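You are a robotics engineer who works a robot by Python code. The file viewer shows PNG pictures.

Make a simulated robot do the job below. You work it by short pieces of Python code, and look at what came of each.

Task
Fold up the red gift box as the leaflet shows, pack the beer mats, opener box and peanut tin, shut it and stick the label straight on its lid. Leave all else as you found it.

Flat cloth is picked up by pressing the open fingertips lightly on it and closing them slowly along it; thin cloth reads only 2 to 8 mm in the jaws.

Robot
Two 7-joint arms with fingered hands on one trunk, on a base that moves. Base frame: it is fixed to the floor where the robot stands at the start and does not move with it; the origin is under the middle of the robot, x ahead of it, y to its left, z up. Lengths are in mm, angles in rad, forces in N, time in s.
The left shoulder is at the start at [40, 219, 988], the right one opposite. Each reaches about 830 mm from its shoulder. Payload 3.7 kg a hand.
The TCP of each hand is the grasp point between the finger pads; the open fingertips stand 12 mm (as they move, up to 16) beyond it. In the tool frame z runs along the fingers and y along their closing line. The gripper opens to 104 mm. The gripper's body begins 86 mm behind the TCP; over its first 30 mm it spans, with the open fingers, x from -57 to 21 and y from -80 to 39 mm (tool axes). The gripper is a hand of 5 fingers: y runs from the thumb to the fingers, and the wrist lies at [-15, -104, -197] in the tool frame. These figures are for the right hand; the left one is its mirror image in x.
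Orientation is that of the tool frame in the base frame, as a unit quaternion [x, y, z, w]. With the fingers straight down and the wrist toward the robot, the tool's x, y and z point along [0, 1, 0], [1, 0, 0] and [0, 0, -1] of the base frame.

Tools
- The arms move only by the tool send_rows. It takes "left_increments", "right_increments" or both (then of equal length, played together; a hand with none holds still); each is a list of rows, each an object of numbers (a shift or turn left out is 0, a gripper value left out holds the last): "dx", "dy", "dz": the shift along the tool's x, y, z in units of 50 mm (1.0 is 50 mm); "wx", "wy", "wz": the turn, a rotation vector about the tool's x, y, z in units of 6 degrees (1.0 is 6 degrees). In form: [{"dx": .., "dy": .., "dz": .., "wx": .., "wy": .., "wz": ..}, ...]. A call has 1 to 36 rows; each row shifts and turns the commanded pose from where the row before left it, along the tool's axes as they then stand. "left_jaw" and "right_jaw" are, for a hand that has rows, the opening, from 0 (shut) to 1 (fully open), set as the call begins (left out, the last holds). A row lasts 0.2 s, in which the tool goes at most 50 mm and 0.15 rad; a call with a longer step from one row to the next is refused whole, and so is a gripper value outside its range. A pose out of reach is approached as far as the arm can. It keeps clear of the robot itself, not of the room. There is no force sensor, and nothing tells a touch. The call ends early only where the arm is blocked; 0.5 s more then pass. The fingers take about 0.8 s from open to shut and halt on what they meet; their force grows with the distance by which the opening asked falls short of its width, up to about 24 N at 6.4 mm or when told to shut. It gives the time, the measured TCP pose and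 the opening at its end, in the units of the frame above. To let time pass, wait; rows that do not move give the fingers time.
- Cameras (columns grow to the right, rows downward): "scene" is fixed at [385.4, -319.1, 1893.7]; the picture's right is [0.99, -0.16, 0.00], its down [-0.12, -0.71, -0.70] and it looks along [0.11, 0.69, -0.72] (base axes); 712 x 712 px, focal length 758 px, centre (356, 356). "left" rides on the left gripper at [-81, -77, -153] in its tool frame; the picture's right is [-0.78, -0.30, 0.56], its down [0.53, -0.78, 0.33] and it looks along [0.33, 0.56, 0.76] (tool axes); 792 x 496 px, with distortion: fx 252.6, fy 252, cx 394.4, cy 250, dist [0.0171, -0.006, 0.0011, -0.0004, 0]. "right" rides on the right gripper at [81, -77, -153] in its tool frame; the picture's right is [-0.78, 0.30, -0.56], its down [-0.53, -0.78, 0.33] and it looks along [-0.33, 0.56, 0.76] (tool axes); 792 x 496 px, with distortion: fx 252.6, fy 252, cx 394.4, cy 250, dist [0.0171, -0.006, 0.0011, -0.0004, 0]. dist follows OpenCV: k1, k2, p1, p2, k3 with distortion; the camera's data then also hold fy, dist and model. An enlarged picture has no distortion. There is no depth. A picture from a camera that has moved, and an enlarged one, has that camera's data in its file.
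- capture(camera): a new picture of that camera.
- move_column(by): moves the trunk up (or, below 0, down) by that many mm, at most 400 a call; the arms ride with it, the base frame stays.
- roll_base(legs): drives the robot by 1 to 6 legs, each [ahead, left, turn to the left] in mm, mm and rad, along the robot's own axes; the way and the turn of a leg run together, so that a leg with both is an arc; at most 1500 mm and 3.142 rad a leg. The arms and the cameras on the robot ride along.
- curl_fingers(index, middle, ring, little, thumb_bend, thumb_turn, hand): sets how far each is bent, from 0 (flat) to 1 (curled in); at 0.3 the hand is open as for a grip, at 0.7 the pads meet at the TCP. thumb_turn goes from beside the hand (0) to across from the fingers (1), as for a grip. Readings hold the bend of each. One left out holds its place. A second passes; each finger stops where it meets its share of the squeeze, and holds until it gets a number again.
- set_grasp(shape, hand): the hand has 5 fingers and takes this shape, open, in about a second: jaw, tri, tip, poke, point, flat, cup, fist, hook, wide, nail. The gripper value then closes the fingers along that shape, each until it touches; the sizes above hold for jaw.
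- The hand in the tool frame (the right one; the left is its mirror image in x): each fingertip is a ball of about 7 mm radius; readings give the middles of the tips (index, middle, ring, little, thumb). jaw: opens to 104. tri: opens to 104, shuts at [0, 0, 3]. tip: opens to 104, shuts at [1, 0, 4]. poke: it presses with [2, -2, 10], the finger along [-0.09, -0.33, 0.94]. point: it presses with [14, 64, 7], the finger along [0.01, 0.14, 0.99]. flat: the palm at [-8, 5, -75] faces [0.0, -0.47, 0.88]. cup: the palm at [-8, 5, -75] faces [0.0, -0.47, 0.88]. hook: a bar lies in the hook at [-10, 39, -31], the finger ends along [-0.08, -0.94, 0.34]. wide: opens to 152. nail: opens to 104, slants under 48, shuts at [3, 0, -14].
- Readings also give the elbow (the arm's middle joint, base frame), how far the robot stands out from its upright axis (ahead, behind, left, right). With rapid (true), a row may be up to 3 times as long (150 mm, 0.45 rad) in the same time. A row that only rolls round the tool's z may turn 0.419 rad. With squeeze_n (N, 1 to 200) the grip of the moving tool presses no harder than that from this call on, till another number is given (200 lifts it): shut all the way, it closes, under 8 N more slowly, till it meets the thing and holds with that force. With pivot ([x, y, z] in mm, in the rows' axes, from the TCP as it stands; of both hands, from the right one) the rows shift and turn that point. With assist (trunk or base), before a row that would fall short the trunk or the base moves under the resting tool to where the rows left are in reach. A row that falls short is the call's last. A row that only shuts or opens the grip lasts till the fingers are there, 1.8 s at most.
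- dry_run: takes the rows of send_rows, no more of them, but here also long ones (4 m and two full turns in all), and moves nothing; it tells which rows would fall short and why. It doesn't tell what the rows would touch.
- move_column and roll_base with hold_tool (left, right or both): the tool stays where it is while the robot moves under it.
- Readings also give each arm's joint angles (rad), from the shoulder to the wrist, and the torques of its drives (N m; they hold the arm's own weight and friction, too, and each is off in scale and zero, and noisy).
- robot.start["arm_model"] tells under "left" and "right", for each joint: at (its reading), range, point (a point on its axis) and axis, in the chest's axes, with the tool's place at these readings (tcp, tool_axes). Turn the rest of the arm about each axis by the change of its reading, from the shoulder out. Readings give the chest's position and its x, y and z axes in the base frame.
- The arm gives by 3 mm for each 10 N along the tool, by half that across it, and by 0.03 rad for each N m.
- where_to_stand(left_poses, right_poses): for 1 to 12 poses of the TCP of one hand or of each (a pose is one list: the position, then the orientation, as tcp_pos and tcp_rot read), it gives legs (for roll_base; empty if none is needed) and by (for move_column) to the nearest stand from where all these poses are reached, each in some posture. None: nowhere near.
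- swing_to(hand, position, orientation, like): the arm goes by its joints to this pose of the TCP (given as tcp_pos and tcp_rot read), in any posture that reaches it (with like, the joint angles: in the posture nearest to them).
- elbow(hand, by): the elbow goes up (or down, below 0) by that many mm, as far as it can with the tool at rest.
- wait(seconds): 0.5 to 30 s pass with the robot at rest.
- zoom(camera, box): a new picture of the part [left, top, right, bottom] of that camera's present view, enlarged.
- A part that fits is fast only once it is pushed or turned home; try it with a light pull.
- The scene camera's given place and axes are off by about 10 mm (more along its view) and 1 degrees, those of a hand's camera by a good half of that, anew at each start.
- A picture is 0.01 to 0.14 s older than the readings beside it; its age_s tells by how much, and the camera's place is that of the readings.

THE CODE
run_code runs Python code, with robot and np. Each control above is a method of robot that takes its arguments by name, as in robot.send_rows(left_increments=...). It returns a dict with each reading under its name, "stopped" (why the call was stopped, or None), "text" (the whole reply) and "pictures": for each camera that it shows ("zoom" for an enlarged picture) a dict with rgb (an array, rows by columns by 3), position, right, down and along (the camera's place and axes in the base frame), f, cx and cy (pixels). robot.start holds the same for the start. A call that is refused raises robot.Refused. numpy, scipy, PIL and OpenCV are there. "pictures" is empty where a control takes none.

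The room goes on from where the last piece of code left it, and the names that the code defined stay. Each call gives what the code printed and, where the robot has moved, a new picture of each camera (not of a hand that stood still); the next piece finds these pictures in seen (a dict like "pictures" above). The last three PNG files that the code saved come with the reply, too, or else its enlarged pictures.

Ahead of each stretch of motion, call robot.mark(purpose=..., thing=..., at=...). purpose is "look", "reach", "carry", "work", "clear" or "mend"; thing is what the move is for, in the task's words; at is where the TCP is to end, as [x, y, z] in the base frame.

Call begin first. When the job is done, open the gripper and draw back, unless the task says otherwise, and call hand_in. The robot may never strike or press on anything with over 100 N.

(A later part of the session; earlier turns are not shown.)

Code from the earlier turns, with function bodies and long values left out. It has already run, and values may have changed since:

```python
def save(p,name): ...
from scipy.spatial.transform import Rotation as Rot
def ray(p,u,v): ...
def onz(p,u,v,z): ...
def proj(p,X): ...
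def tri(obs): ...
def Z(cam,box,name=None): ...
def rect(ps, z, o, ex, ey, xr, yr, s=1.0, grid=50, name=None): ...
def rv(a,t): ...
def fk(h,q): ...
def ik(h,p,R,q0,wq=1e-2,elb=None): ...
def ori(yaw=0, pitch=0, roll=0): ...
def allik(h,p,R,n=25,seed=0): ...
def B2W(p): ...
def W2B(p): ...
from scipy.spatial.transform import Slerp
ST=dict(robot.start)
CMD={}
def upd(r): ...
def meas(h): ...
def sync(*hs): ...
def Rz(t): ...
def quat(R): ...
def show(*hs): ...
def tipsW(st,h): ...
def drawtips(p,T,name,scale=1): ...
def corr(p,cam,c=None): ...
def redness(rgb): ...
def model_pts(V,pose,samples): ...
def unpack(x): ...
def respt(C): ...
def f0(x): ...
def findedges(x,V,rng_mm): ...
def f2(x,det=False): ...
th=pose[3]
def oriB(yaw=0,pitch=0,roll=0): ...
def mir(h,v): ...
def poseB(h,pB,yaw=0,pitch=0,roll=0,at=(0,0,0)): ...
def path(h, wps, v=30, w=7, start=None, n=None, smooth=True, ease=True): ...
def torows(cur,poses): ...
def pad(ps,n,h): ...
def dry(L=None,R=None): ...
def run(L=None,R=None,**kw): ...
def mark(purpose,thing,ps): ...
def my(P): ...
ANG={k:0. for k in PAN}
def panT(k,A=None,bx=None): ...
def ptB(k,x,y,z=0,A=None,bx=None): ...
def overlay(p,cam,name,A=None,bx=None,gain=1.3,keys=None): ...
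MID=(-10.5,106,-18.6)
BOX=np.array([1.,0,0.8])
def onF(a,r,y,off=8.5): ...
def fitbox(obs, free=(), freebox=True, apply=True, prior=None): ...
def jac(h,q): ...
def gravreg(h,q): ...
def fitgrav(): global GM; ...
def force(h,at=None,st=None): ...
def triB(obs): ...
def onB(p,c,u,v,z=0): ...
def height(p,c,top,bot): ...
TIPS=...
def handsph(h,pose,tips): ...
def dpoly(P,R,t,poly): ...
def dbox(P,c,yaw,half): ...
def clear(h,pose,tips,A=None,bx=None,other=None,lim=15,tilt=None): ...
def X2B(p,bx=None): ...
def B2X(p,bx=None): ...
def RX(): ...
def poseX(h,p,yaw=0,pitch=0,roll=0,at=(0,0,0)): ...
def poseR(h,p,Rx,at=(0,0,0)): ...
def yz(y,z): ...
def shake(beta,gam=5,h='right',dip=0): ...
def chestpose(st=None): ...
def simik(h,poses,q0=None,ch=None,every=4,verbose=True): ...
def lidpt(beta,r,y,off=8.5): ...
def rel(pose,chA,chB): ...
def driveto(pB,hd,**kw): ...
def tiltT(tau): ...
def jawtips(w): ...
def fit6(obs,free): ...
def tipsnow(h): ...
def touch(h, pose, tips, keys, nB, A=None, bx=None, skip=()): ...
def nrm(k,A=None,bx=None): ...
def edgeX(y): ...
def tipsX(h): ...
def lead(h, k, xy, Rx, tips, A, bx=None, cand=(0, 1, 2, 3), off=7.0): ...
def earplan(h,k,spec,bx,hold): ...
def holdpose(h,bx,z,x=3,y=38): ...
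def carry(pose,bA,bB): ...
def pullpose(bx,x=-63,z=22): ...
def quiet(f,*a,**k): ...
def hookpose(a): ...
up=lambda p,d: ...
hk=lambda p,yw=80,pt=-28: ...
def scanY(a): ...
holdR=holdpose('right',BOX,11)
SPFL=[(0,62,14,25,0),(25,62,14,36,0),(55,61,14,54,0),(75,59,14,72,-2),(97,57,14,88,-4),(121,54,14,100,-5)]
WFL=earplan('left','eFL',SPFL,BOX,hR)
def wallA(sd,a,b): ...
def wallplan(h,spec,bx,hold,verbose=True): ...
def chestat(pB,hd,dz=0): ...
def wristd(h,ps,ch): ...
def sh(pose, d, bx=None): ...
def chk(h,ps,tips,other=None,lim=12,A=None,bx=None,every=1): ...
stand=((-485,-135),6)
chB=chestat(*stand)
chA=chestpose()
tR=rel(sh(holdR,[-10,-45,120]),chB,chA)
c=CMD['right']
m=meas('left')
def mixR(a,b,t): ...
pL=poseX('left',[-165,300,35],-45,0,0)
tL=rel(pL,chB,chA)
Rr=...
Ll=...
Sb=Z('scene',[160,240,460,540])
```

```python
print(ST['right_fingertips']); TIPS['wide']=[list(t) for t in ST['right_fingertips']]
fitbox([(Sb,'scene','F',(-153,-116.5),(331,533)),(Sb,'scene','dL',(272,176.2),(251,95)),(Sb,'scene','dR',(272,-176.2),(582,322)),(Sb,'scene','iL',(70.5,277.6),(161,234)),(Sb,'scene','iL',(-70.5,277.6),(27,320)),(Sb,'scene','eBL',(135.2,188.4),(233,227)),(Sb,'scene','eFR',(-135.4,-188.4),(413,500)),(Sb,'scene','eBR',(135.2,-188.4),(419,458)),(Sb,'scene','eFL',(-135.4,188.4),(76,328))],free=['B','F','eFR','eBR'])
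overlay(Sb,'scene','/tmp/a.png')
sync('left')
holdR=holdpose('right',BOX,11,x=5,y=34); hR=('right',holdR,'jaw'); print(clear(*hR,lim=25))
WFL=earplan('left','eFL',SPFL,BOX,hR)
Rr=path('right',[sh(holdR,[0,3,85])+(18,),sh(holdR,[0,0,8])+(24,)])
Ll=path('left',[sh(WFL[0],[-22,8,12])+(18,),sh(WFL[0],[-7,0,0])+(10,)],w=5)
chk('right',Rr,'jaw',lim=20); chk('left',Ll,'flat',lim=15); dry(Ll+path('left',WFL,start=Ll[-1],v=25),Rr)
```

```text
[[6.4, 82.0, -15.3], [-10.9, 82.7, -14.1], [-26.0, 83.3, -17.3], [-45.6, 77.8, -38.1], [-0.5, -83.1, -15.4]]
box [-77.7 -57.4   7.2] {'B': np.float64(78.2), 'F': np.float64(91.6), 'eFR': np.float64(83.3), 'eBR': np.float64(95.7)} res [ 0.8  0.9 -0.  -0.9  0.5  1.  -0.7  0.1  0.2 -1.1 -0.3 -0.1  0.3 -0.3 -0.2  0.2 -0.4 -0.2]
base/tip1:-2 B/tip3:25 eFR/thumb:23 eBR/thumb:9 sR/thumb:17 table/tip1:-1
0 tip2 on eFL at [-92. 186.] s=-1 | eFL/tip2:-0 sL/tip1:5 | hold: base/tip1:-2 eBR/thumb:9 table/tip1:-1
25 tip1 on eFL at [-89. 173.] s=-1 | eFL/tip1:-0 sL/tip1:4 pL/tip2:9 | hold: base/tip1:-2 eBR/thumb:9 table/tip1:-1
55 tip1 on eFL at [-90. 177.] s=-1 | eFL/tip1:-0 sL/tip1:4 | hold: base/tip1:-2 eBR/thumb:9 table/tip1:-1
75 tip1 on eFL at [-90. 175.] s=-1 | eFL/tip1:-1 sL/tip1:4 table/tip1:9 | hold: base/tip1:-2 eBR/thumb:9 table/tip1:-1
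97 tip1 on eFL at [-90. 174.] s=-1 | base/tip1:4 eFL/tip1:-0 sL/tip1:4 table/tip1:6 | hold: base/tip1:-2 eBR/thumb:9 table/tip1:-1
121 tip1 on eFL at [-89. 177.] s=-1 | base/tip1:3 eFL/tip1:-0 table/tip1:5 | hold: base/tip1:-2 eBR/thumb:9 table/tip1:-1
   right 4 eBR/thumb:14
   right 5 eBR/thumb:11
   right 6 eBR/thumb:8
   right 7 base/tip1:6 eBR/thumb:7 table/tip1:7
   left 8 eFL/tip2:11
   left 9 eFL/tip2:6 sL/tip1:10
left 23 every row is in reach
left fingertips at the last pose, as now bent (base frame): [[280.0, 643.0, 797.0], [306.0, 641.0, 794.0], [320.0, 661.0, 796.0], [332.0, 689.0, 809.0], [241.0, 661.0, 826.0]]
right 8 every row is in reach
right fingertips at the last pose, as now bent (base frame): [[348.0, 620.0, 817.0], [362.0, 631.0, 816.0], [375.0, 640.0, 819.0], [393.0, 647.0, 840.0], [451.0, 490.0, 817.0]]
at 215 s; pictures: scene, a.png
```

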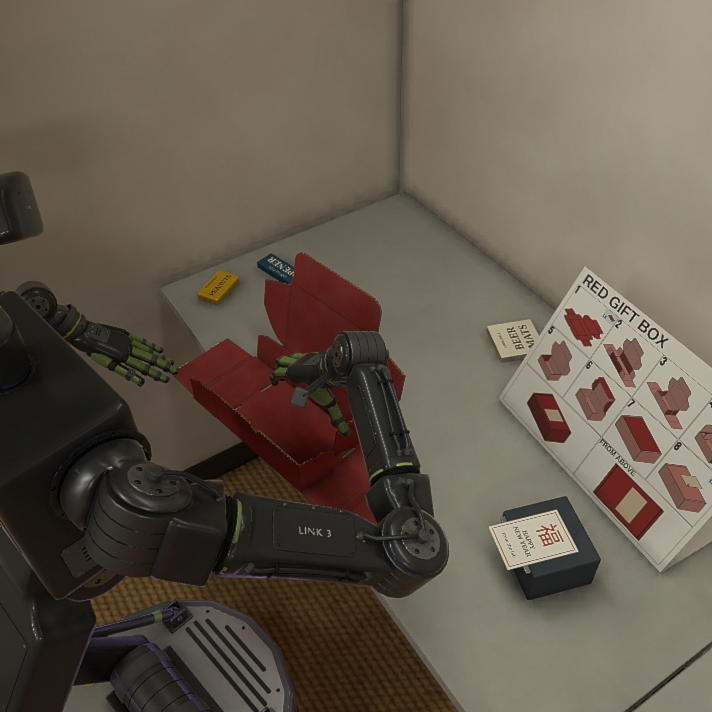

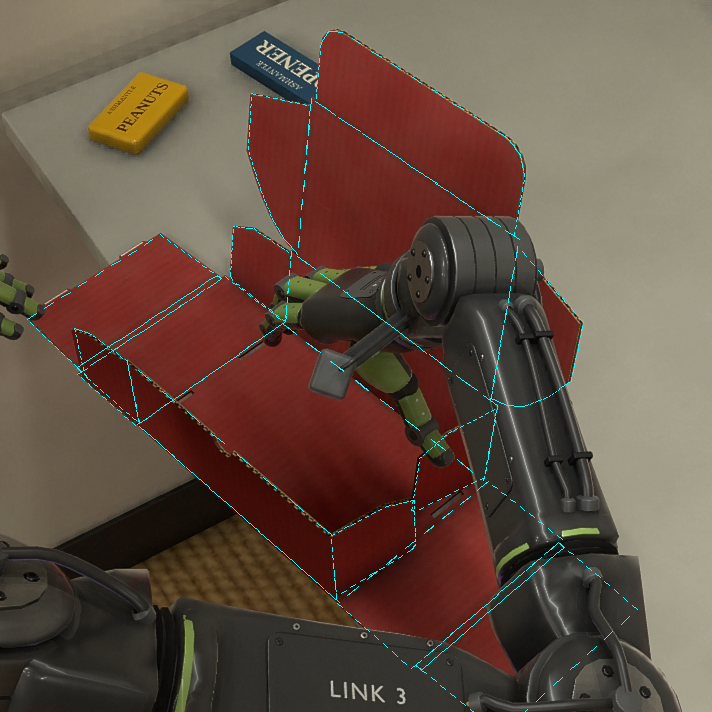

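```python
holdR=holdpose('right',BOX,11,x=5,y=35); hR=('right',holdR,'jaw')
Rr=path('right',[sh(holdR,[0,3,85])+(14,),sh(holdR,[0,0,4])+(22,)])
mark('reach','red gift box: hold the base, front-left ear',Ll)
run(Ll,Rr,right_jaw=0.65); show(); print(ST['right_fingertips']); print(tipsX('left').round(1)); print(tipsX('right').round(1)); force('right',at=(0,0,0))
```

```text
left tcpB [-295.2  114.2   -8.6] err [-1.1 -0.3 -1.4] rot err [ 0.1  0.1 -0.3] w 0.0 bend [0.01, 0.0, 0.01, 0.03, 0.7, 0.0]
   q [-0.805, 0.403, 0.124, 2.45, 0.503, -0.998, -0.229] elbowB [-682.9  187.9  194.9] tq [-2.05, 3.08, 2.8, 5.79, 0.37, 0.78, 0.11]
   tipsB [[-210.3, 75.1, 12.2], [-191.1, 92.3, 10.1], [-194.8, 115.4, 11.5], [-209.3, 143.1, 24.1], [-254.7, 57.8, 38.4]]
right tcpB [-66.9 -90.4  16.2] err [1.4 1.1 1.2] rot err [ 0.1 -0.2  0.7] w 97.2 bend [0.32, 0.32, 0.32, 0.34, 0.32, 0.97]
   q [0.853, 0.442, -1.182, 1.56, 1.34, -1.073, -0.719] elbowB [-189.5 -441.6  220.4] tq [15.16, 1.16, 5.65, 4.33, 0.55, 0.65, -0.13]
   tipsB [[-80.1, -35.7, 12.4], [-64.9, -33.9, 11.9], [-47.1, -29.5, 16.2], [-31.4, -30.5, 34.4], [-58.4, -146.9, 14.2]]
t 218.6 base [52.4, 312.1, 0.605] chest [52.7, 312.9, 1189.9]
[[5.6, 56.0, 3.8], [-9.7, 55.7, 4.4], [-27.9, 57.7, 0.2], [-43.4, 54.6, -18.0], [-0.8, -57.1, 2.0]]
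[[-115.1  148.1   12.2]
 [ -93.9  162.7   10.1]
 [ -94.6  186.1   11.5]
 [-105.6  215.4   24.1]
 [-161.3  136.4   38.4]]
[[  0.3  21.9  12.4]
 [ 15.6  21.7  11.9]
 [ 33.8  23.9  16.2]
 [ 49.2  21.   34.4]
 [  8.  -91.2  14.2]]
right pushes with (B) [ 0.6 -2.1  0.8] resid [ 0.8  0.3 -0.8  0.7  0.   0.  -0.1]
at 219 s; pictures: scene, right, left
```

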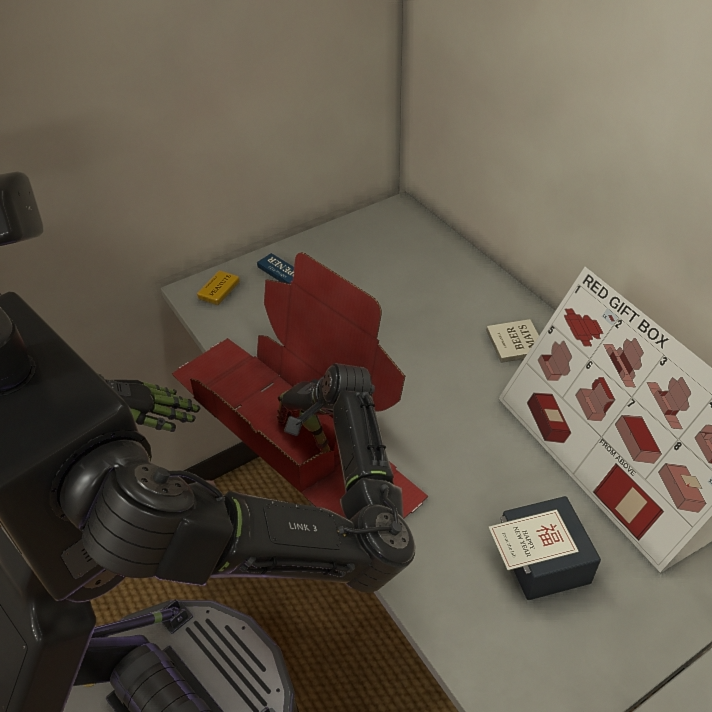

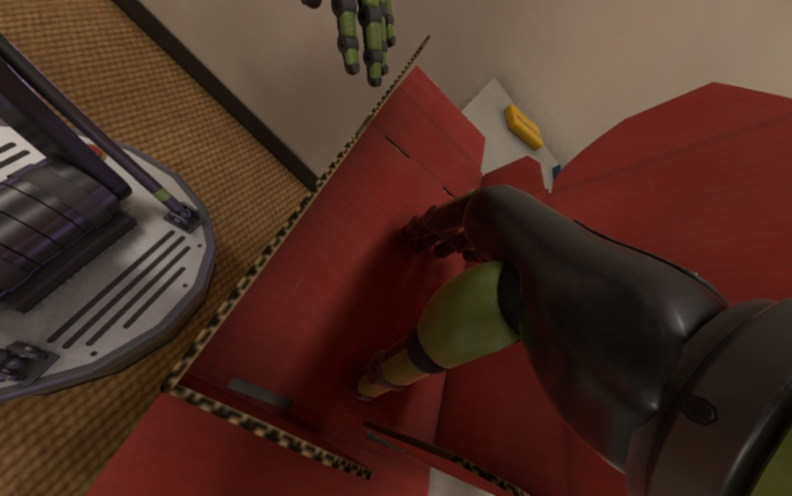

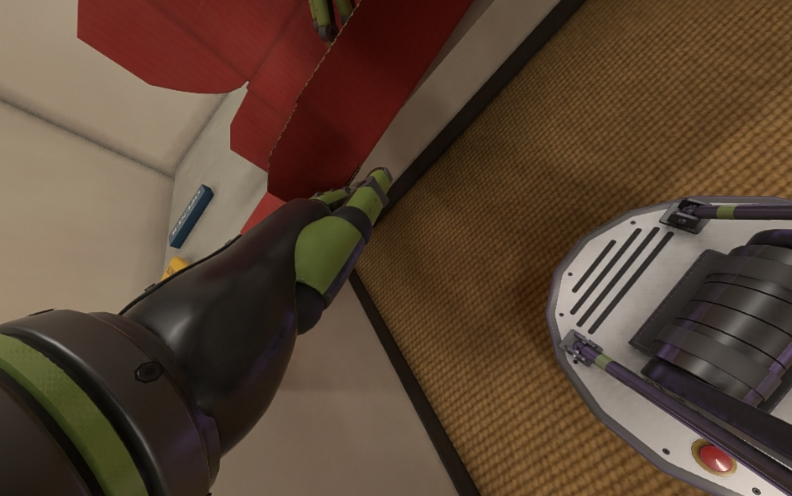

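```python
WFL2=[sh(w,[0,0,4]) for w in WFL]
Rr=[sh(CMD['right'],[0,0,-d]) for d in (6,13,18)]
Ll=[CMD['left']]*1+path('left',[WFL2[0]+(4,)]+WFL2[1:3],v=22,w=5)
mark('work','red gift box: front-left ear',Ll)
run(Ll,Rr); show(); force('right',at=(0,0,0)); force('left',at=MID); print(tipsX('left').round(1))
Sb=Z('scene',[150,300,350,500]); overlay(Sb,'scene','/tmp/a.png',A={**ANG,'eFL':55})
```

```text
left tcpB [-209.8  165.4   -4. ] err [-1.6  0.2 -2.7] rot err [ 0.1 -0.2  0.2] w 0.0 bend [0.01, 0.0, 0.01, 0.02, 0.7, 0.0]
   q [-0.368, 0.838, 0.024, 2.103, 1.147, -1.051, -0.648] elbowB [-556.9  316.3  202.6] tq [3.66, 7.22, 5.33, 4.24, 0.66, 0.84, 0.08]
   tipsB [[-153.9, 90.6, 17.1], [-129.7, 96.0, 15.4], [-121.0, 118.6, 16.5], [-118.2, 149.4, 30.3], [-201.3, 96.5, 43.1]]
right tcpB [-65.7 -88.4   9.3] err [ 2.6  3.2 12.3] rot err [ 1.3 -0.6  0.7] w 97.5 bend [0.32, 0.28, 0.32, 0.34, 0.34, 0.97]
   q [0.836, 0.442, -1.175, 1.541, 1.347, -1.047, -0.756] elbowB [-192.8 -442.   214.7] tq [6.94, 1.19, -1.12, 0.11, -0.92, -0.18, -0.22]
   tipsB [[-79.0, -33.0, 7.3], [-62.0, -25.2, 7.1], [-45.9, -27.4, 10.7], [-30.3, -28.8, 29.0], [-57.1, -145.5, 5.7]]
t 221.8 base [52.4, 312.2, 0.605] chest [51.2, 311.2, 1188.0]
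right pushes with (B) [  1.    3.1 -22. ] resid [ 1.1 -0.4 -0.8  0.5 -0.2 -0.1 -0.1]
left pushes with (B) [-0.6  1.4  0.5] resid [ 0.1 -0.7  0.3 -0.3  0.1 -0.   0. ]
[[ -57.1  156.4   17.1]
 [ -32.5  158.8   15.4]
 [ -21.1  180.    16.5]
 [ -14.4  210.3   30.3]
 [-103.5  168.2   43.1]]
at 222 s; pictures: scene, right, left, a.png
```

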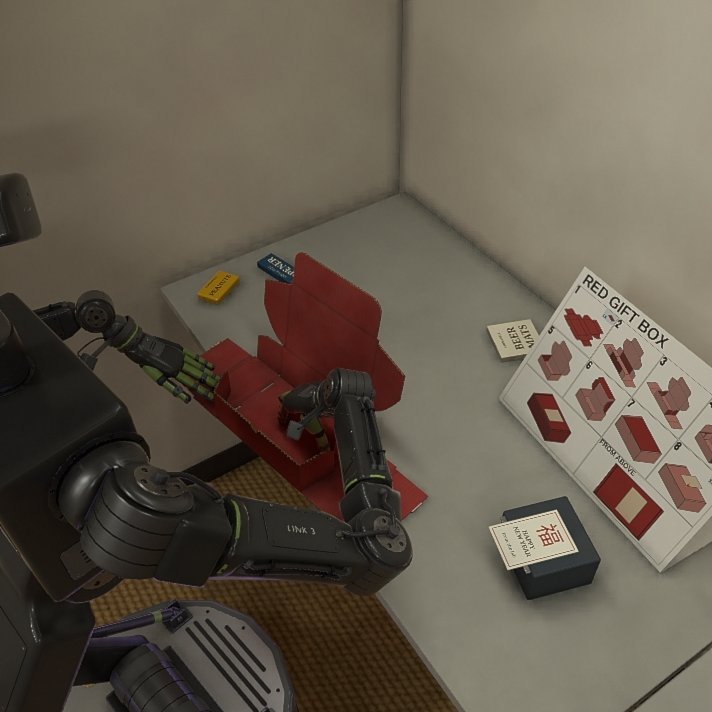

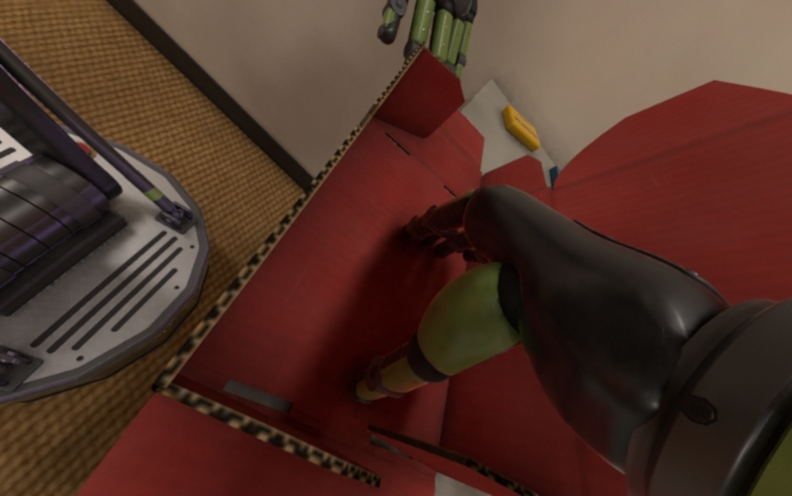

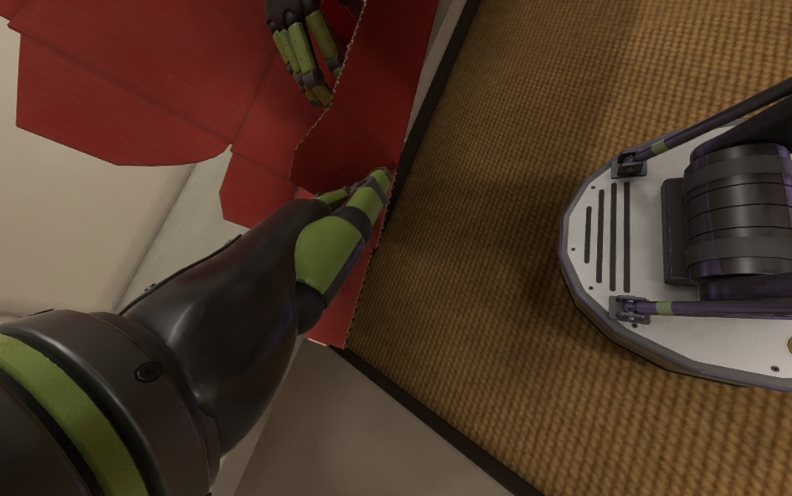

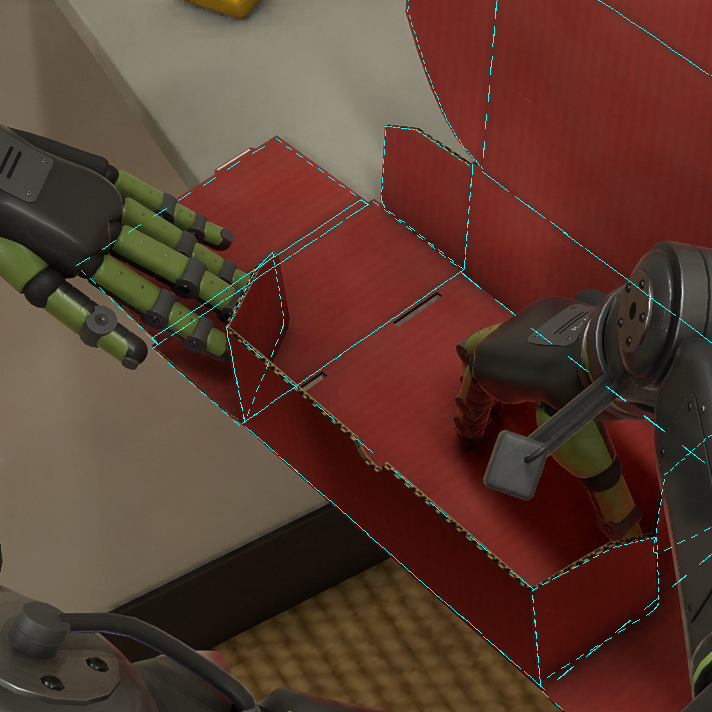

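```python
A1=dict(ANG); ANG['eFL']=88
hR=('right',meas('right'),ST['right_fingertips'])
SPBL=[(0,62,17,90,-2),(15,63,17,92,-2),(35,62,17,93,-3),(55,58,18,92,-5),(76,52,22,86,-10),(98,46,30,78,-16),(118,44,36,72,-21)]
WBL=earplan('left','eBL',SPBL,BOX,hR)
L1=path('left',WFL2[3:],v=22,w=5)
e=L1[-1]
L2=path('left',[sh(e,[8,45,8])+(20,),(sh(e,[45,112,12])[0],mixR(e[1],WBL[0][1],.5),35),sh(WBL[0],[-15,36,6])+(30,),sh(WBL[0],[9,24,3])+(18,),sh(WBL[0],[8,0,0])+(14,)],start=e,w=6)
chk('left',L2,'flat',lim=14); print(wristd('left',L2,chestpose()).round())
L3=path('left',[WBL[0]+(6,)]+WBL[1:4],start=L2[-1],v=20,w=5)
print(len(L1),len(L2),len(L3)); dry(L1+L2+L3)
```

```text
0 f0 on eBL at [104. 192.] s=-3 | eBL/f0:-1 table/tip1:6 | hold: base/thumb:-5 table/thumb:-3
15 tip0 on eBL at [ 93. 180.] s=-1 | eBL/tip0:-1 sL/tip0:10 table/tip1:9 | hold: base/thumb:-5 table/thumb:-3
35 tip0 on eBL at [ 93. 179.] s=-1 | eBL/tip0:-0 | hold: base/thumb:-5 table/thumb:-3
55 tip0 on eBL at [ 93. 183.] s=-1 | eBL/tip0:-0 | hold: base/thumb:-5 table/thumb:-3
76 tip1 on eBL at [ 98. 164.] s=-1 | eBL/tip1:-0 | hold: base/thumb:-5 table/thumb:-3
98 tip1 on eBL at [105. 163.] s=-1 | eFL/tip0:8 eBL/tip1:-0 | hold: base/thumb:-5 table/thumb:-3
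118 tip1 on eBL at [108. 167.] s=-1 | eFL/f0:4 eBL/tip1:-1 | hold: base/thumb:-5 table/thumb:-3
   left 0 base/tip1:9 eFL/f1:-7 sL/tip0:13 table/tip1:11
   left 1 base/tip1:13 eFL/tip1:-7 sL/tip1:13
   left 2 eFL/tip1:12
   left 6 eBL/tip1:10 iL/tip0:12 table/tip1:12
   left 7 table/tip1:10
   left 8 eBL/tip0:13 table/tip1:8
   left 9 eBL/tip0:9 table/tip1:7
   left 10 eBL/f0:6 table/tip1:6
[451. 456. 465. 486. 512. 533. 559. 574. 578. 573. 570.]
11 11 6
left 28 every row is in reach
left fingertips at the last pose, as now bent (base frame): [[306.0, 726.0, 809.0], [330.0, 729.0, 805.0], [343.0, 750.0, 808.0], [350.0, 778.0, 823.0], [262.0, 740.0, 838.0]]
at 222 s; pictures: scene
```

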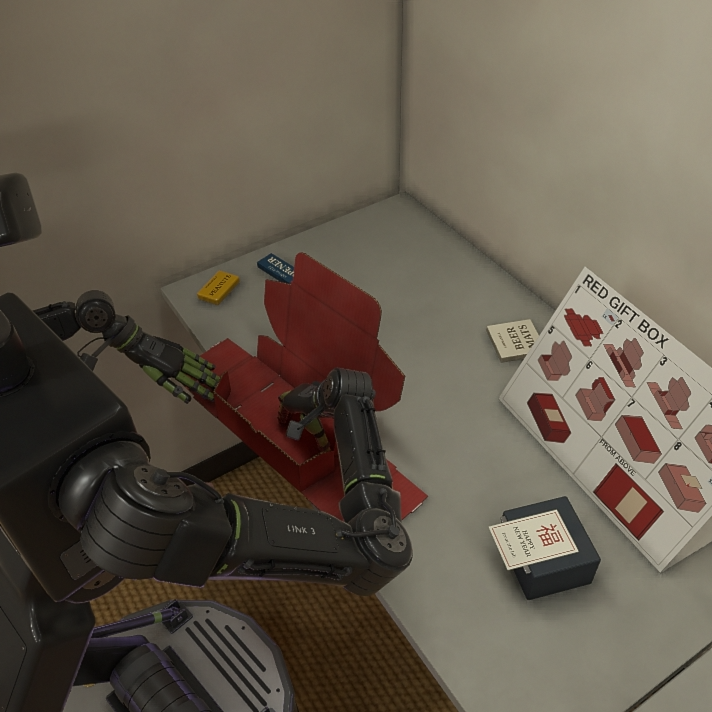

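```python
WBL=[sh(w,[0,0,2]) for w in WBL]
L2=path('left',[sh(e,[8,45,8])+(20,),(sh(e,[45,116,12])[0],mixR(e[1],WBL[0][1],.5),35),sh(WBL[0],[-15,40,5])+(28,),sh(WBL[0],[10,26,2])+(16,),sh(WBL[0],[8,0,0])+(13,)],start=e,w=6)
mark('work','red gift box: front-left ear',L1)
run(L1,[sh(CMD['right'],[0,0,-4])]); print(tipsX('left').round(1))
Sb=Z('scene',[150,300,350,500]); overlay(Sb,'scene','/tmp/a.png',A={**ANG,'eFL':121})
mark('reach','red gift box: back-left ear',L2)
run(L2); show(); force('right',at=(0,0,0)); print(tipsX('left').round(1))
Sb=Z('scene',[150,300,350,500]); overlay(Sb,'scene','/tmp/b.png')
```

```text
[[-39.1 111.1  17.3]
 [-20.6  93.   16. ]
 [  2.3 101.1  17.8]
 [ 26.3 116.5  32.9]
 [-63.7 149.9  47.6]]
left tcpB [ -6.2 226.8  -0.6] err [-1.6 -0.3 -0.9] rot err [ 0.1  0.2 -0.1] w 0.0 bend [0.01, 0.0, 0.01, 0.0, 0.7, 0.0]
   q [0.777, 0.571, -0.483, 0.892, 1.339, -1.555, -1.606] elbowB [-288.4  268.8  226.4] tq [14.26, 5.13, 4.76, 3.97, 0.94, -0.05, 0.06]
   tipsB [[-5.6, 132.0, 17.5], [16.7, 122.3, 13.5], [37.8, 135.9, 16.1], [58.5, 157.7, 32.8], [-39.6, 164.6, 44.7]]
right tcpB [-63.8 -82.4  10.8] err [ 4.5  9.1 17.8] rot err [ 2.1 -0.6  0.7] w 93.0 bend [0.33, 0.33, 0.32, 0.34, 0.37, 0.97]
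   q [0.834, 0.435, -1.171, 1.539, 1.349, -1.037, -0.759] elbowB [-191.6 -443.1  211.4] tq [4.01, 6.64, -3.46, -2.83, -2.24, -1.81, -0.41]
   tipsB [[-77.7, -27.0, 9.7], [-60.0, -25.9, 9.2], [-44.1, -21.5, 13.1], [-28.5, -23.1, 31.4], [-56.1, -140.2, 6.6]]
t 228.5 base [52.4, 312.1, 0.605] chest [51.6, 312.8, 1188.2]
right pushes with (B) [  1.8  -4.1 -28.8] resid [ 0.8 -0.  -0.8  0.9 -0.2 -0.  -0.1]
[[ 95.1 179.   17.5]
 [116.1 166.6  13.5]
 [138.7 177.4  16.1]
 [161.9 196.4  32.8]
 [ 65.5 215.6  44.7]]
at 229 s; pictures: scene, right, left, a.png, b.png
```

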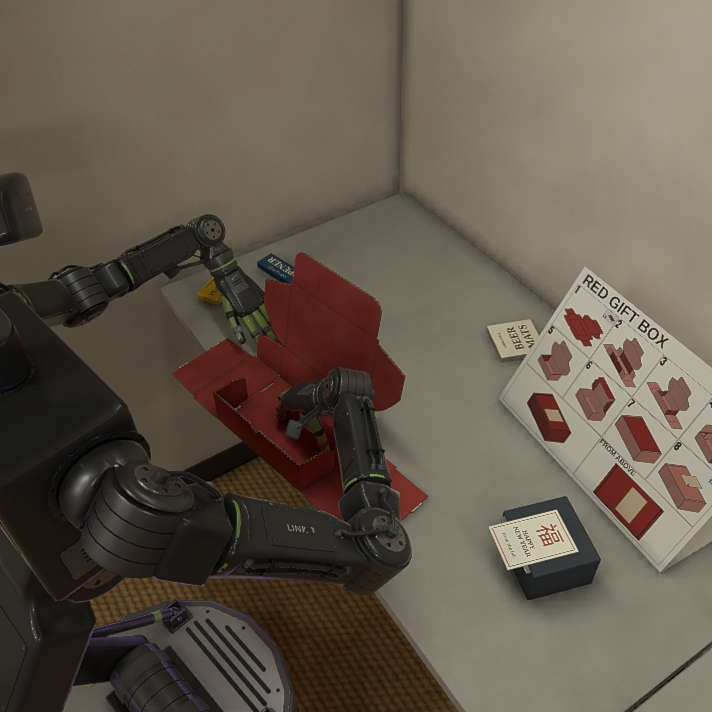

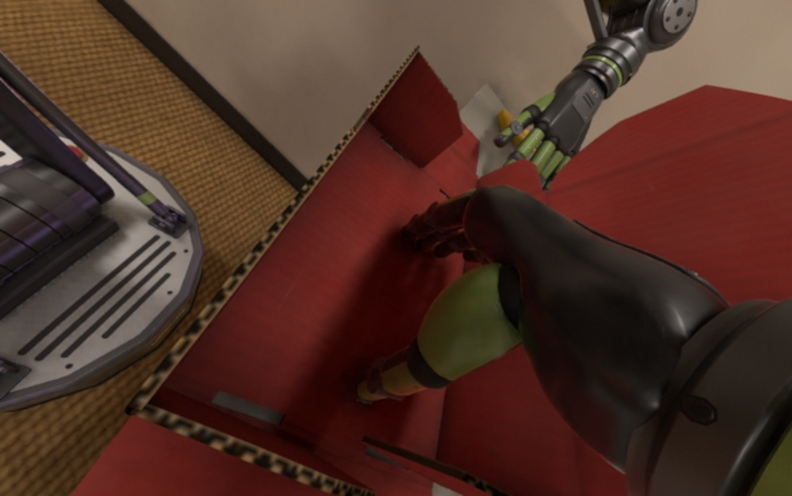

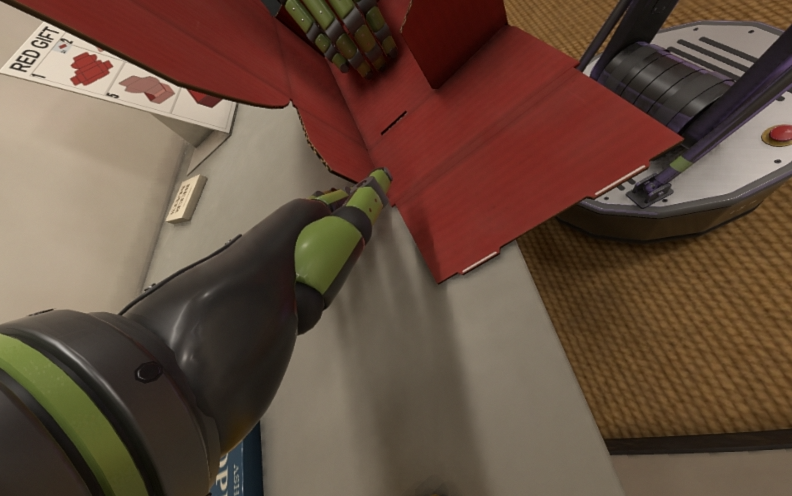

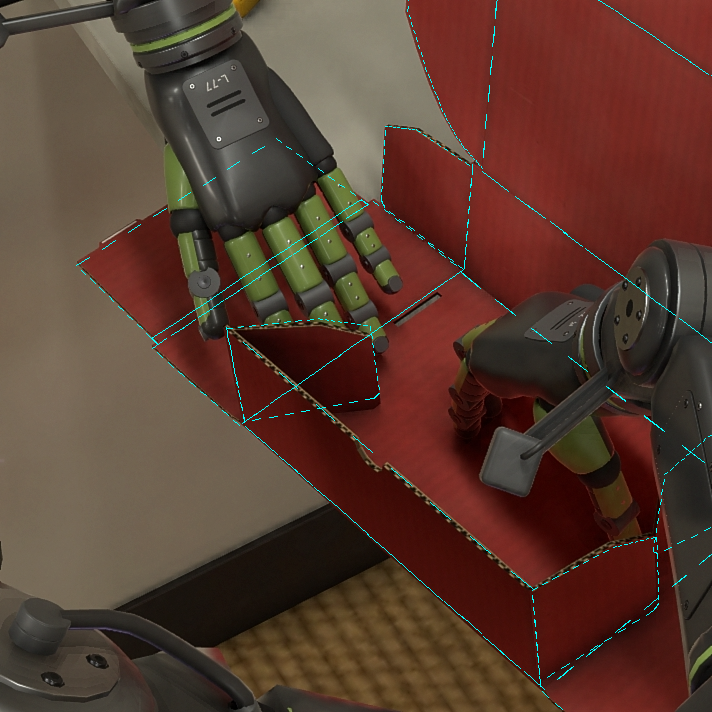

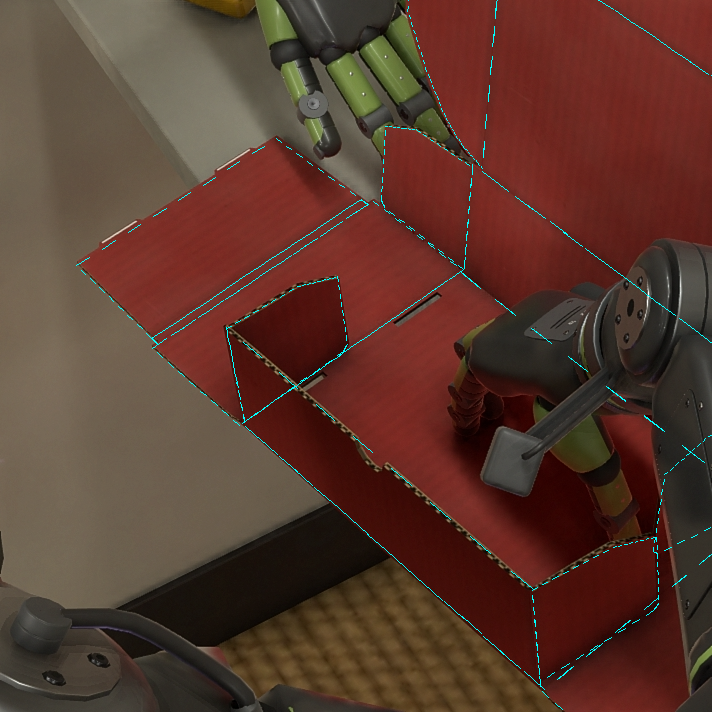

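```python
def widetips(w):
    y=w/2+7.5; k=max(0,(y-56)/26)**1.7; z=3.8-19*k
    yl=10+(y-7)*(57-10)/(59-7) if y<59 else 57+(y-59)*20.8/23.7
    return [[6,y-.3,z-.3],[-11,y,z+.5],[-27.5,y+1,z-3.5],[-43.5,yl,-12-7*min(1,(y-7)/52)-19*k],[0,-y-.5,z-1.5*(1-k)]]
ANG['eFL']=88
L3=path('left',[WBL[0]+(6,)]+WBL[1:],v=21,w=5)
A1=dict(ANG); ANG['eBL']=88
hold2=holdpose('right',BOX,11,x=5,y=45); hR2=('right',hold2,widetips(76))
SPW=[(0,0,-40,250,35,48,widetips(152)),(25,0,-35,250,42,44,widetips(152)),(50,0,-25,250,55,37,widetips(152)),(75,0,-12,252,72,30,widetips(152)),(91,0,-5,256,85,27,widetips(122)),(91,25,-3,258,90,25,widetips(92)),(91,50,-2,260,90,23,widetips(92)),(91,72,-2,260,90,21,widetips(64)),(91,92,-2,258,90,18,widetips(64))]
WW=wallplan('left',SPW,BOX,hR2)
for w in WW: print(B2X(W2B(w[0])).round(1))
e=L3[-1]
preW=sh(WW[0],[-55,40,-12])
midW=poseX('left',[-140,310,35],-45,12,0)
L4=path('left',[sh(e,[0,35,26])+(20,),(sh(e,[-25,85,40])[0],mixR(e[1],midW[1],.3),35),midW+(40,)],start=e,w=7)
chk('left',L4,'flat',lim=20); print(clear('left',midW,'wide',lim=60))
L5=path('left',[preW+(30,),sh(WW[0],[0,0,-8])+(18,)],start=midW,w=7); chk('left',L5,'wide',lim=20)
L6=path('left',WW[:5],start=L5[-1],v=25,w=6)
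dry(L3+L4+L5+L6); simik('left',L4+L5+L6,every=4)
ANG.update(A1)
```

```text
0 0 f1 on iL at [-76. 239.] s=-6 | pL/f0:10 iL/f1:-1 | hold: base/tip1:-3 eBR/thumb:11 table/tip1:-1
25 0 f0 on iL at [-52. 258.] s=-4 | iL/f0:-1 | hold: base/tip1:-3 eBR/thumb:11 table/tip1:-1
50 0 tip0 on iL at [-26. 249.] s=-1 | iL/tip0:-0 | hold: base/tip1:-3 eBR/thumb:11 table/tip1:-1
75 0 tip0 on iL at [-16. 252.] s=-1 | iL/tip0:-1 | hold: base/tip1:-3 eBR/thumb:11 table/tip1:-1
91 0 tip0 on iL at [-17. 256.] s=-1 | iL/tip0:-1 | hold: base/tip1:-3 eBR/thumb:11 table/tip1:-1
91 25 tip1 on iL at [ -0. 257.] s=-1 | iL/tip1:-1 | hold: base/tip1:-3 eBR/thumb:11 table/tip1:-1
91 50 tip1 on iL at [  2. 260.] s=-1 | iL/tip1:-0 | hold: base/tip1:-3 eBR/thumb:11 table/tip1:-1
91 72 tip1 on iL at [  2. 260.] s=-1 | sL/thumb:9 pL/thumb:9 iL/tip1:-0 | hold: base/tip1:-3 eBR/thumb:11 table/tip1:-1
91 92 tip1 on iL at [  3. 258.] s=-1 | eFL/thumb:5 sL/thumb:6 pL/thumb:8 iL/tip1:-1 | hold: base/tip1:-3 eBR/thumb:11 table/tip1:-1
[-83.7 230.4 -97.1]
[-69.9 274.7 -26. ]
[-53.7 258.4  31.3]
[-29.7 223.5  69.8]
[-15.8 185.3 104.4]
[-11.4 149.2 117.3]
[ -9.2 126.1 107.9]
[-8.7 99.6 96.3]
[-8.4 96.1 78.2]
   left 0 eFL/tip0:8 eBL/f1:-9
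   left 1 eFL/tip0:10 eBL/tip1:-7
   left 2 eBL/tip1:11
iL/tip1:57
   left 1 iL/tip1:14
   left 2 iL/tip2:-5
   left 3 iL/tip3:11
   left 7 iL/tip3:20
   left 8 iL/tip3:17
   left 9 iL/f1:12
   left 10 pL/f0:19 iL/f1:8
left 45 every row is in reach
left fingertips at the last pose, as now bent (base frame): [[294.0, 657.0, 946.0], [318.0, 661.0, 950.0], [328.0, 683.0, 946.0], [330.0, 716.0, 952.0], [242.0, 671.0, 952.0]]
   0 [0.49, 0.65, -0.44, 1.88, 1.02, -1.75, -0.61] e0.0 elb [-358.  285.  189.] wr [-107.  173.  293.]
   4 [0.18, 0.84, 0.0, 1.99, 1.24, -1.64, -0.68] e0.0 elb [-443.  327.  203.] wr [-177.  280.  318.]
   8 [-0.48, 0.48, 0.62, 2.12, 1.35, -1.4, -0.97] e0.0 elb [-603.  229.  155.] wr [-336.  330.  227.]
   12 [-0.5, 0.17, 0.65, 1.76, 1.57, -1.26, -1.57] e0.0 elb [-615.  137.  127.] wr [-400.  329.   73.]
   16 [-0.35, 0.04, 0.73, 1.29, 1.86, -1.41, -2.07] e0.0 elb [-570.  100.  105.] wr [-430.  303.  -55.]
   20 [-0.27, -0.01, 0.66, 1.33, 1.78, -1.3, -2.02] e0.0 elb [-543.   86.   97.] wr [-374.  275.  -51.]
   24 [-0.29, 0.14, 0.65, 1.54, 1.75, -1.34, -1.72] e0.0 elb [-552.  135.  103.] wr [-350.  336.   34.]
   28 [-0.16, 0.38, 0.47, 1.72, 1.65, -1.47, -1.37] e0.0 elb [-516.  209.  117.] wr [-261.  352.  148.]
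   32 [0.16, 0.5, 0.18, 1.69, 1.62, -1.68, -1.23] e0.0 elb [-426.  247.  138.] wr [-153.  315.  223.]
   33 [0.21, 0.5, 0.14, 1.69, 1.63, -1.7, -1.21] e0.0 elb [-413.  248.  141.] wr [-140.  306.  233.]
at 229 s; pictures: scene
```

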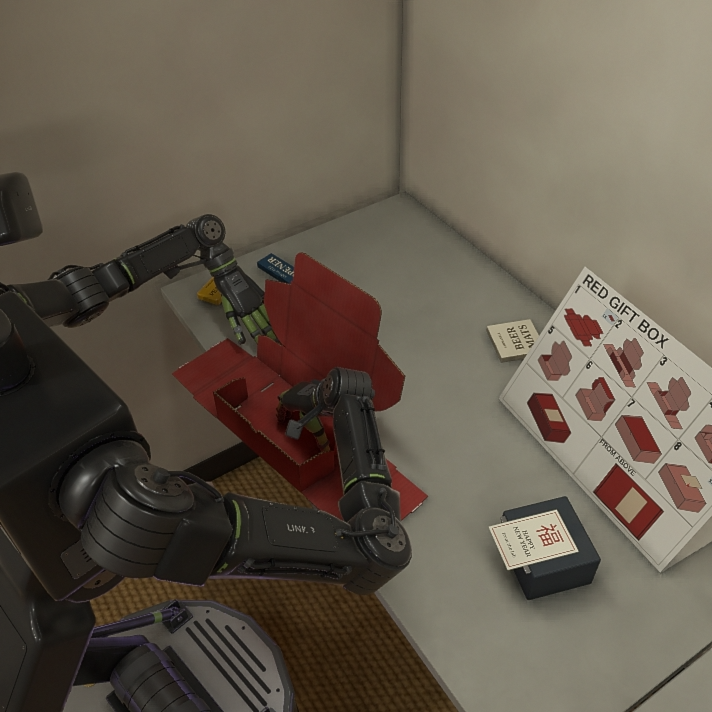

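```python
mark('work','red gift box: back-left ear',L3)
run(L3); print(tipsX('left').round(1)); ANG['eBL']=88
Sb=Z('scene',[150,300,350,500]); overlay(Sb,'scene','/tmp/a.png',A={**ANG,'eBL':118})
midW=poseX('left',[-175,320,15],-40,18,0)
L4=path('left',[sh(e,[0,35,26])+(20,),(sh(e,[-25,85,40])[0],mixR(e[1],midW[1],.3),35),midW+(42,)],start=e,w=7)
chk('left',L4[3:],'flat',lim=20); print(clear('left',midW,'wide',lim=60))
mR=meas('right')
Rr=[CMD['right']]*4+path('right',[sh((mR[0],CMD['right'][1]),[0,-3,4])+(7,),sh(hold2,[0,10,8])+(6,)])
mark('clear','red gift box: back-left ear',L4)
run(L4,Rr)
robot.mark(purpose='reach',thing='red gift box: left side wall',at=[round(float(a),1) for a in WW[0][0]])
upd(robot.set_grasp(shape='wide',hand='left')); show()
Sb=Z('scene',[150,280,410,540]); overlay(Sb,'scene','/tmp/b.png')
```

```text
[[  9.3 102.3  53.3]
 [ 34.3 100.8  44.9]
 [ 51.1 117.7  49.7]
 [ 69.1 136.9  71.8]
 [-27.1 120.5  88.8]]
iL/tip2:58
left tcpB [-291.4  238.7   11. ] err [-0.1  0.5 -4. ] rot err [ 0.1  0.1 -0.1] w 127.9 bend [0.14, 0.15, 0.12, 0.0, 0.03, 0.81]
   q [-0.794, 0.428, 0.661, 2.047, 1.625, -1.079, -1.257] elbowB [-679.4  206.6  196.2] tq [-2.36, 5.58, 4.92, 4.5, 0.96, 0.35, 0.06]
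   tipsB [[-232.8, 193.3, 48.9], [-220.9, 206.6, 50.7], [-211.8, 220.7, 52.4], [-213.3, 244.2, 71.7], [-359.8, 269.7, -4.7]]
right tcpB [-66.8 -88.6  19.3] err [1.5 3.  0.3] rot err [-0.  -0.2  0.7] w 96.5 bend [0.32, 0.32, 0.32, 0.36, 0.34, 0.98]
   q [0.855, 0.443, -1.175, 1.567, 1.339, -1.08, -0.714] elbowB [-188.6 -444.6  223.9] tq [14.89, 0.66, 5.75, 4.41, 0.43, 0.62, -0.12]
   tipsB [[-80.5, -33.6, 14.8], [-63.4, -31.1, 14.9], [-47.0, -27.6, 19.1], [-31.8, -30.7, 37.5], [-58.7, -144.9, 17.7]]
t 235.0 base [52.4, 312.1, 0.605] chest [52.2, 313.2, 1189.6]
at 235 s; pictures: scene, right, left, a.png, b.png
```

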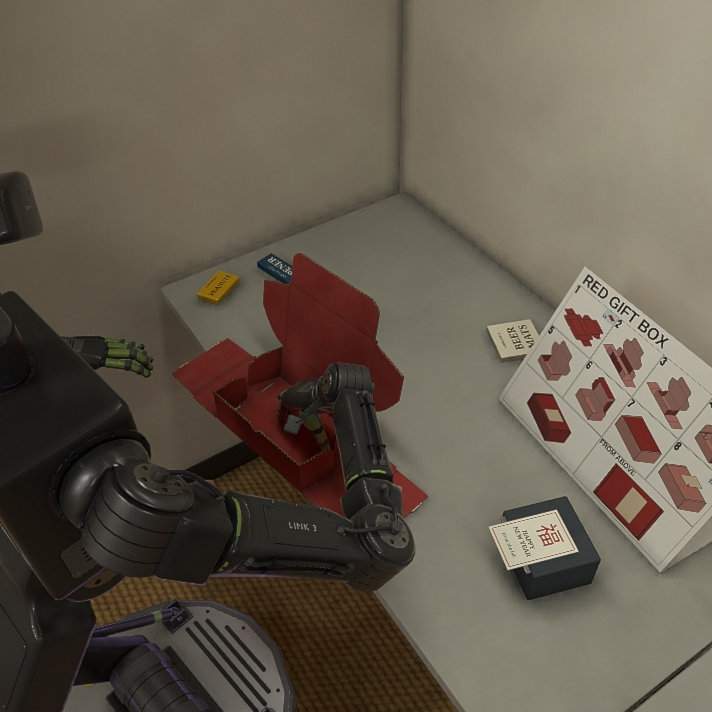

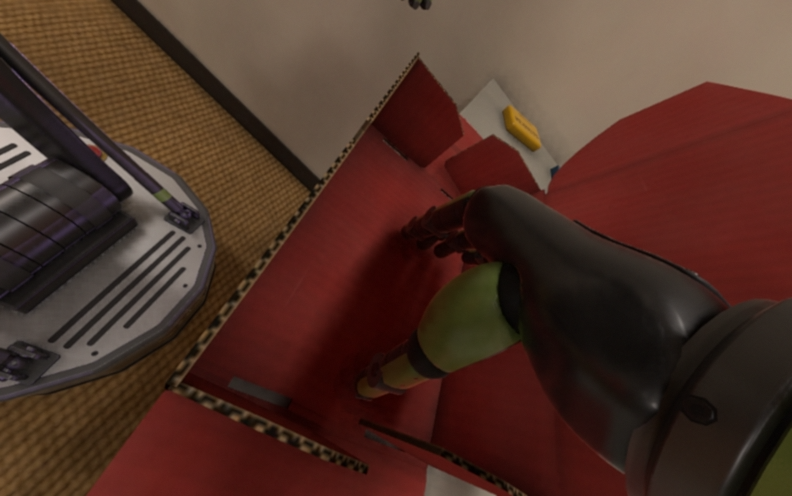

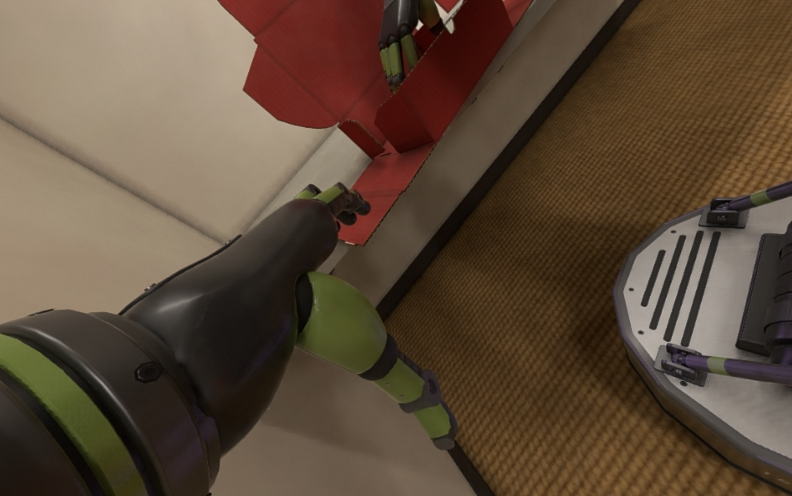

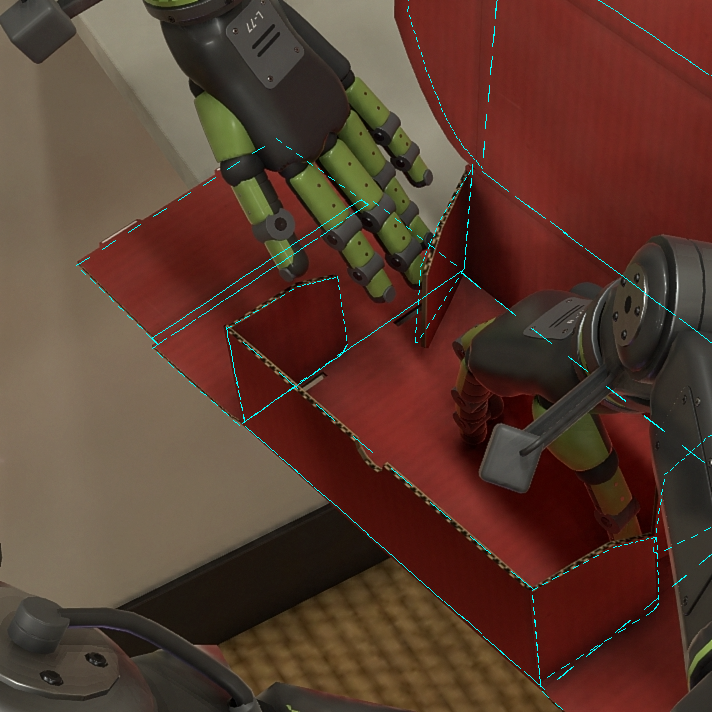

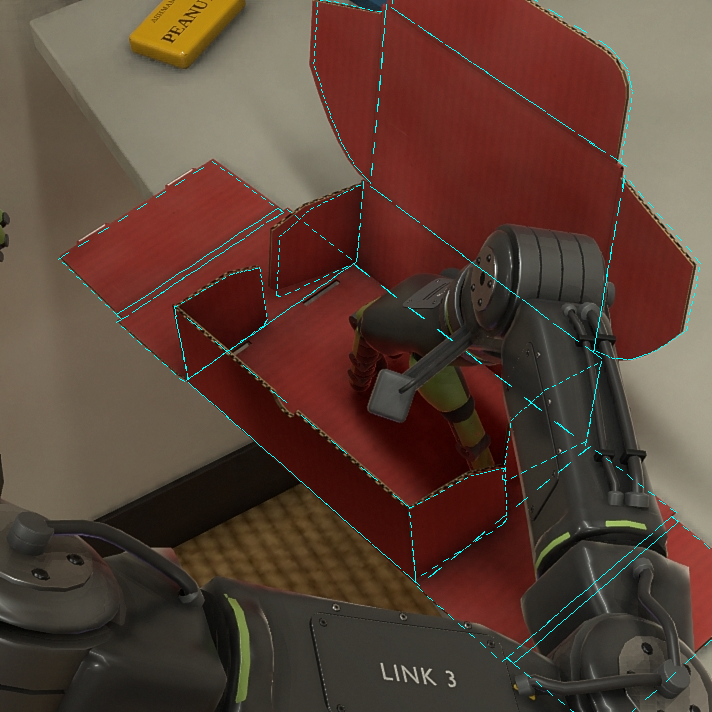

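```python
ANG['eBL']=83; ANG['B']=79.5
print(ST['left_fingertips'])
preW=sh(WW[0],[-62,42,-8])
L5=path('left',[(sh(preW,[-10,10,40])[0],mixR(CMD['left'][1],preW[1],.7),25),preW+(22,),sh(WW[0],[0,0,-6])+(20,)],w=7); chk('left',L5,'wide',lim=20)
Rr=[CMD['right']]*2+path('right',[sh(hold2,[-1,-3,5])+(6,),sh(hold2,[-1,-3,-16])+(7,)])
mark('reach','red gift box: left side wall',L5)
run(L5,Rr,right_jaw=0.5); show(); force('right',at=(0,0,0)); print(tipsX('left').round(1)); print(tipsX('right').round(1))
Sb=Z('scene',[130,300,330,500]); overlay(Sb,'scene','/tmp/b.png')
```

```text
[[-6.2, 81.9, -13.4], [11.4, 85.1, -14.2], [28.2, 85.5, -15.8], [47.1, 78.1, -38.5], [-11.2, -75.5, -7.9]]
   left 3 iL/tip2:19
   left 7 iL/tip3:19
   left 8 iL/tip3:14
   left 9 iL/f1:10
   left 10 sL/f0:20 pL/f0:17 iL/f1:6
left tcpB [-190.5  162.1 -104.8] err [-1.   1.4 -1.7] rot err [-0.1  0.2 -0.2] w 151.7 bend [0.14, 0.16, 0.13, 0.0, 0.0, 1.0]
   q [-0.387, 0.222, 0.312, 1.325, 2.164, -1.044, -2.136] elbowB [-582.   150.7  116.4] tq [0.21, 4.49, 2.97, 5.32, 1.01, -0.69, 0.1]
   tipsB [[-153.6, 135.7, -35.0], [-144.3, 150.2, -35.1], [-137.9, 166.1, -31.9], [-147.4, 191.4, -22.0], [-249.9, 192.9, -155.9]]
right tcpB [-64.6 -99.8  12. ] err [ 3.1  4.8 17. ] rot err [ 0.6 -0.7  0.8] w 77.3 bend [0.4, 0.43, 0.41, 0.41, 0.4, 0.99]
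   q [0.836, 0.466, -1.168, 1.559, 1.353, -1.063, -0.759] elbowB [-196.1 -451.6  217.9] tq [4.18, 4.63, -2.29, -1.6, -1.59, -0.72, -0.53]
   tipsB [[-76.9, -55.0, 7.4], [-58.9, -55.9, 10.0], [-45.0, -52.1, 12.8], [-28.8, -47.3, 26.0], [-58.1, -147.9, 8.6]]
t 238.5 base [52.4, 312.2, 0.605] chest [50.0, 311.1, 1188.4]
right pushes with (B) [  2.5   0.6 -27.8] resid [ 0.2  0.5 -0.5  0.9  0.1 -0.  -0.3]
[[ -51.2  201.1  -35. ]
 [ -40.2  214.3  -35.1]
 [ -31.9  229.3  -31.9]
 [ -38.1  255.6  -22. ]
 [-139.6  269.9 -155.9]]
[[  1.    2.3   7.4]
 [ 18.8  -0.9  10. ]
 [ 33.1   1.2  12.8]
 [ 49.8   3.9  26. ]
 [  8.1 -92.2   8.6]]
at 239 s; pictures: scene, right, left, b.png
```

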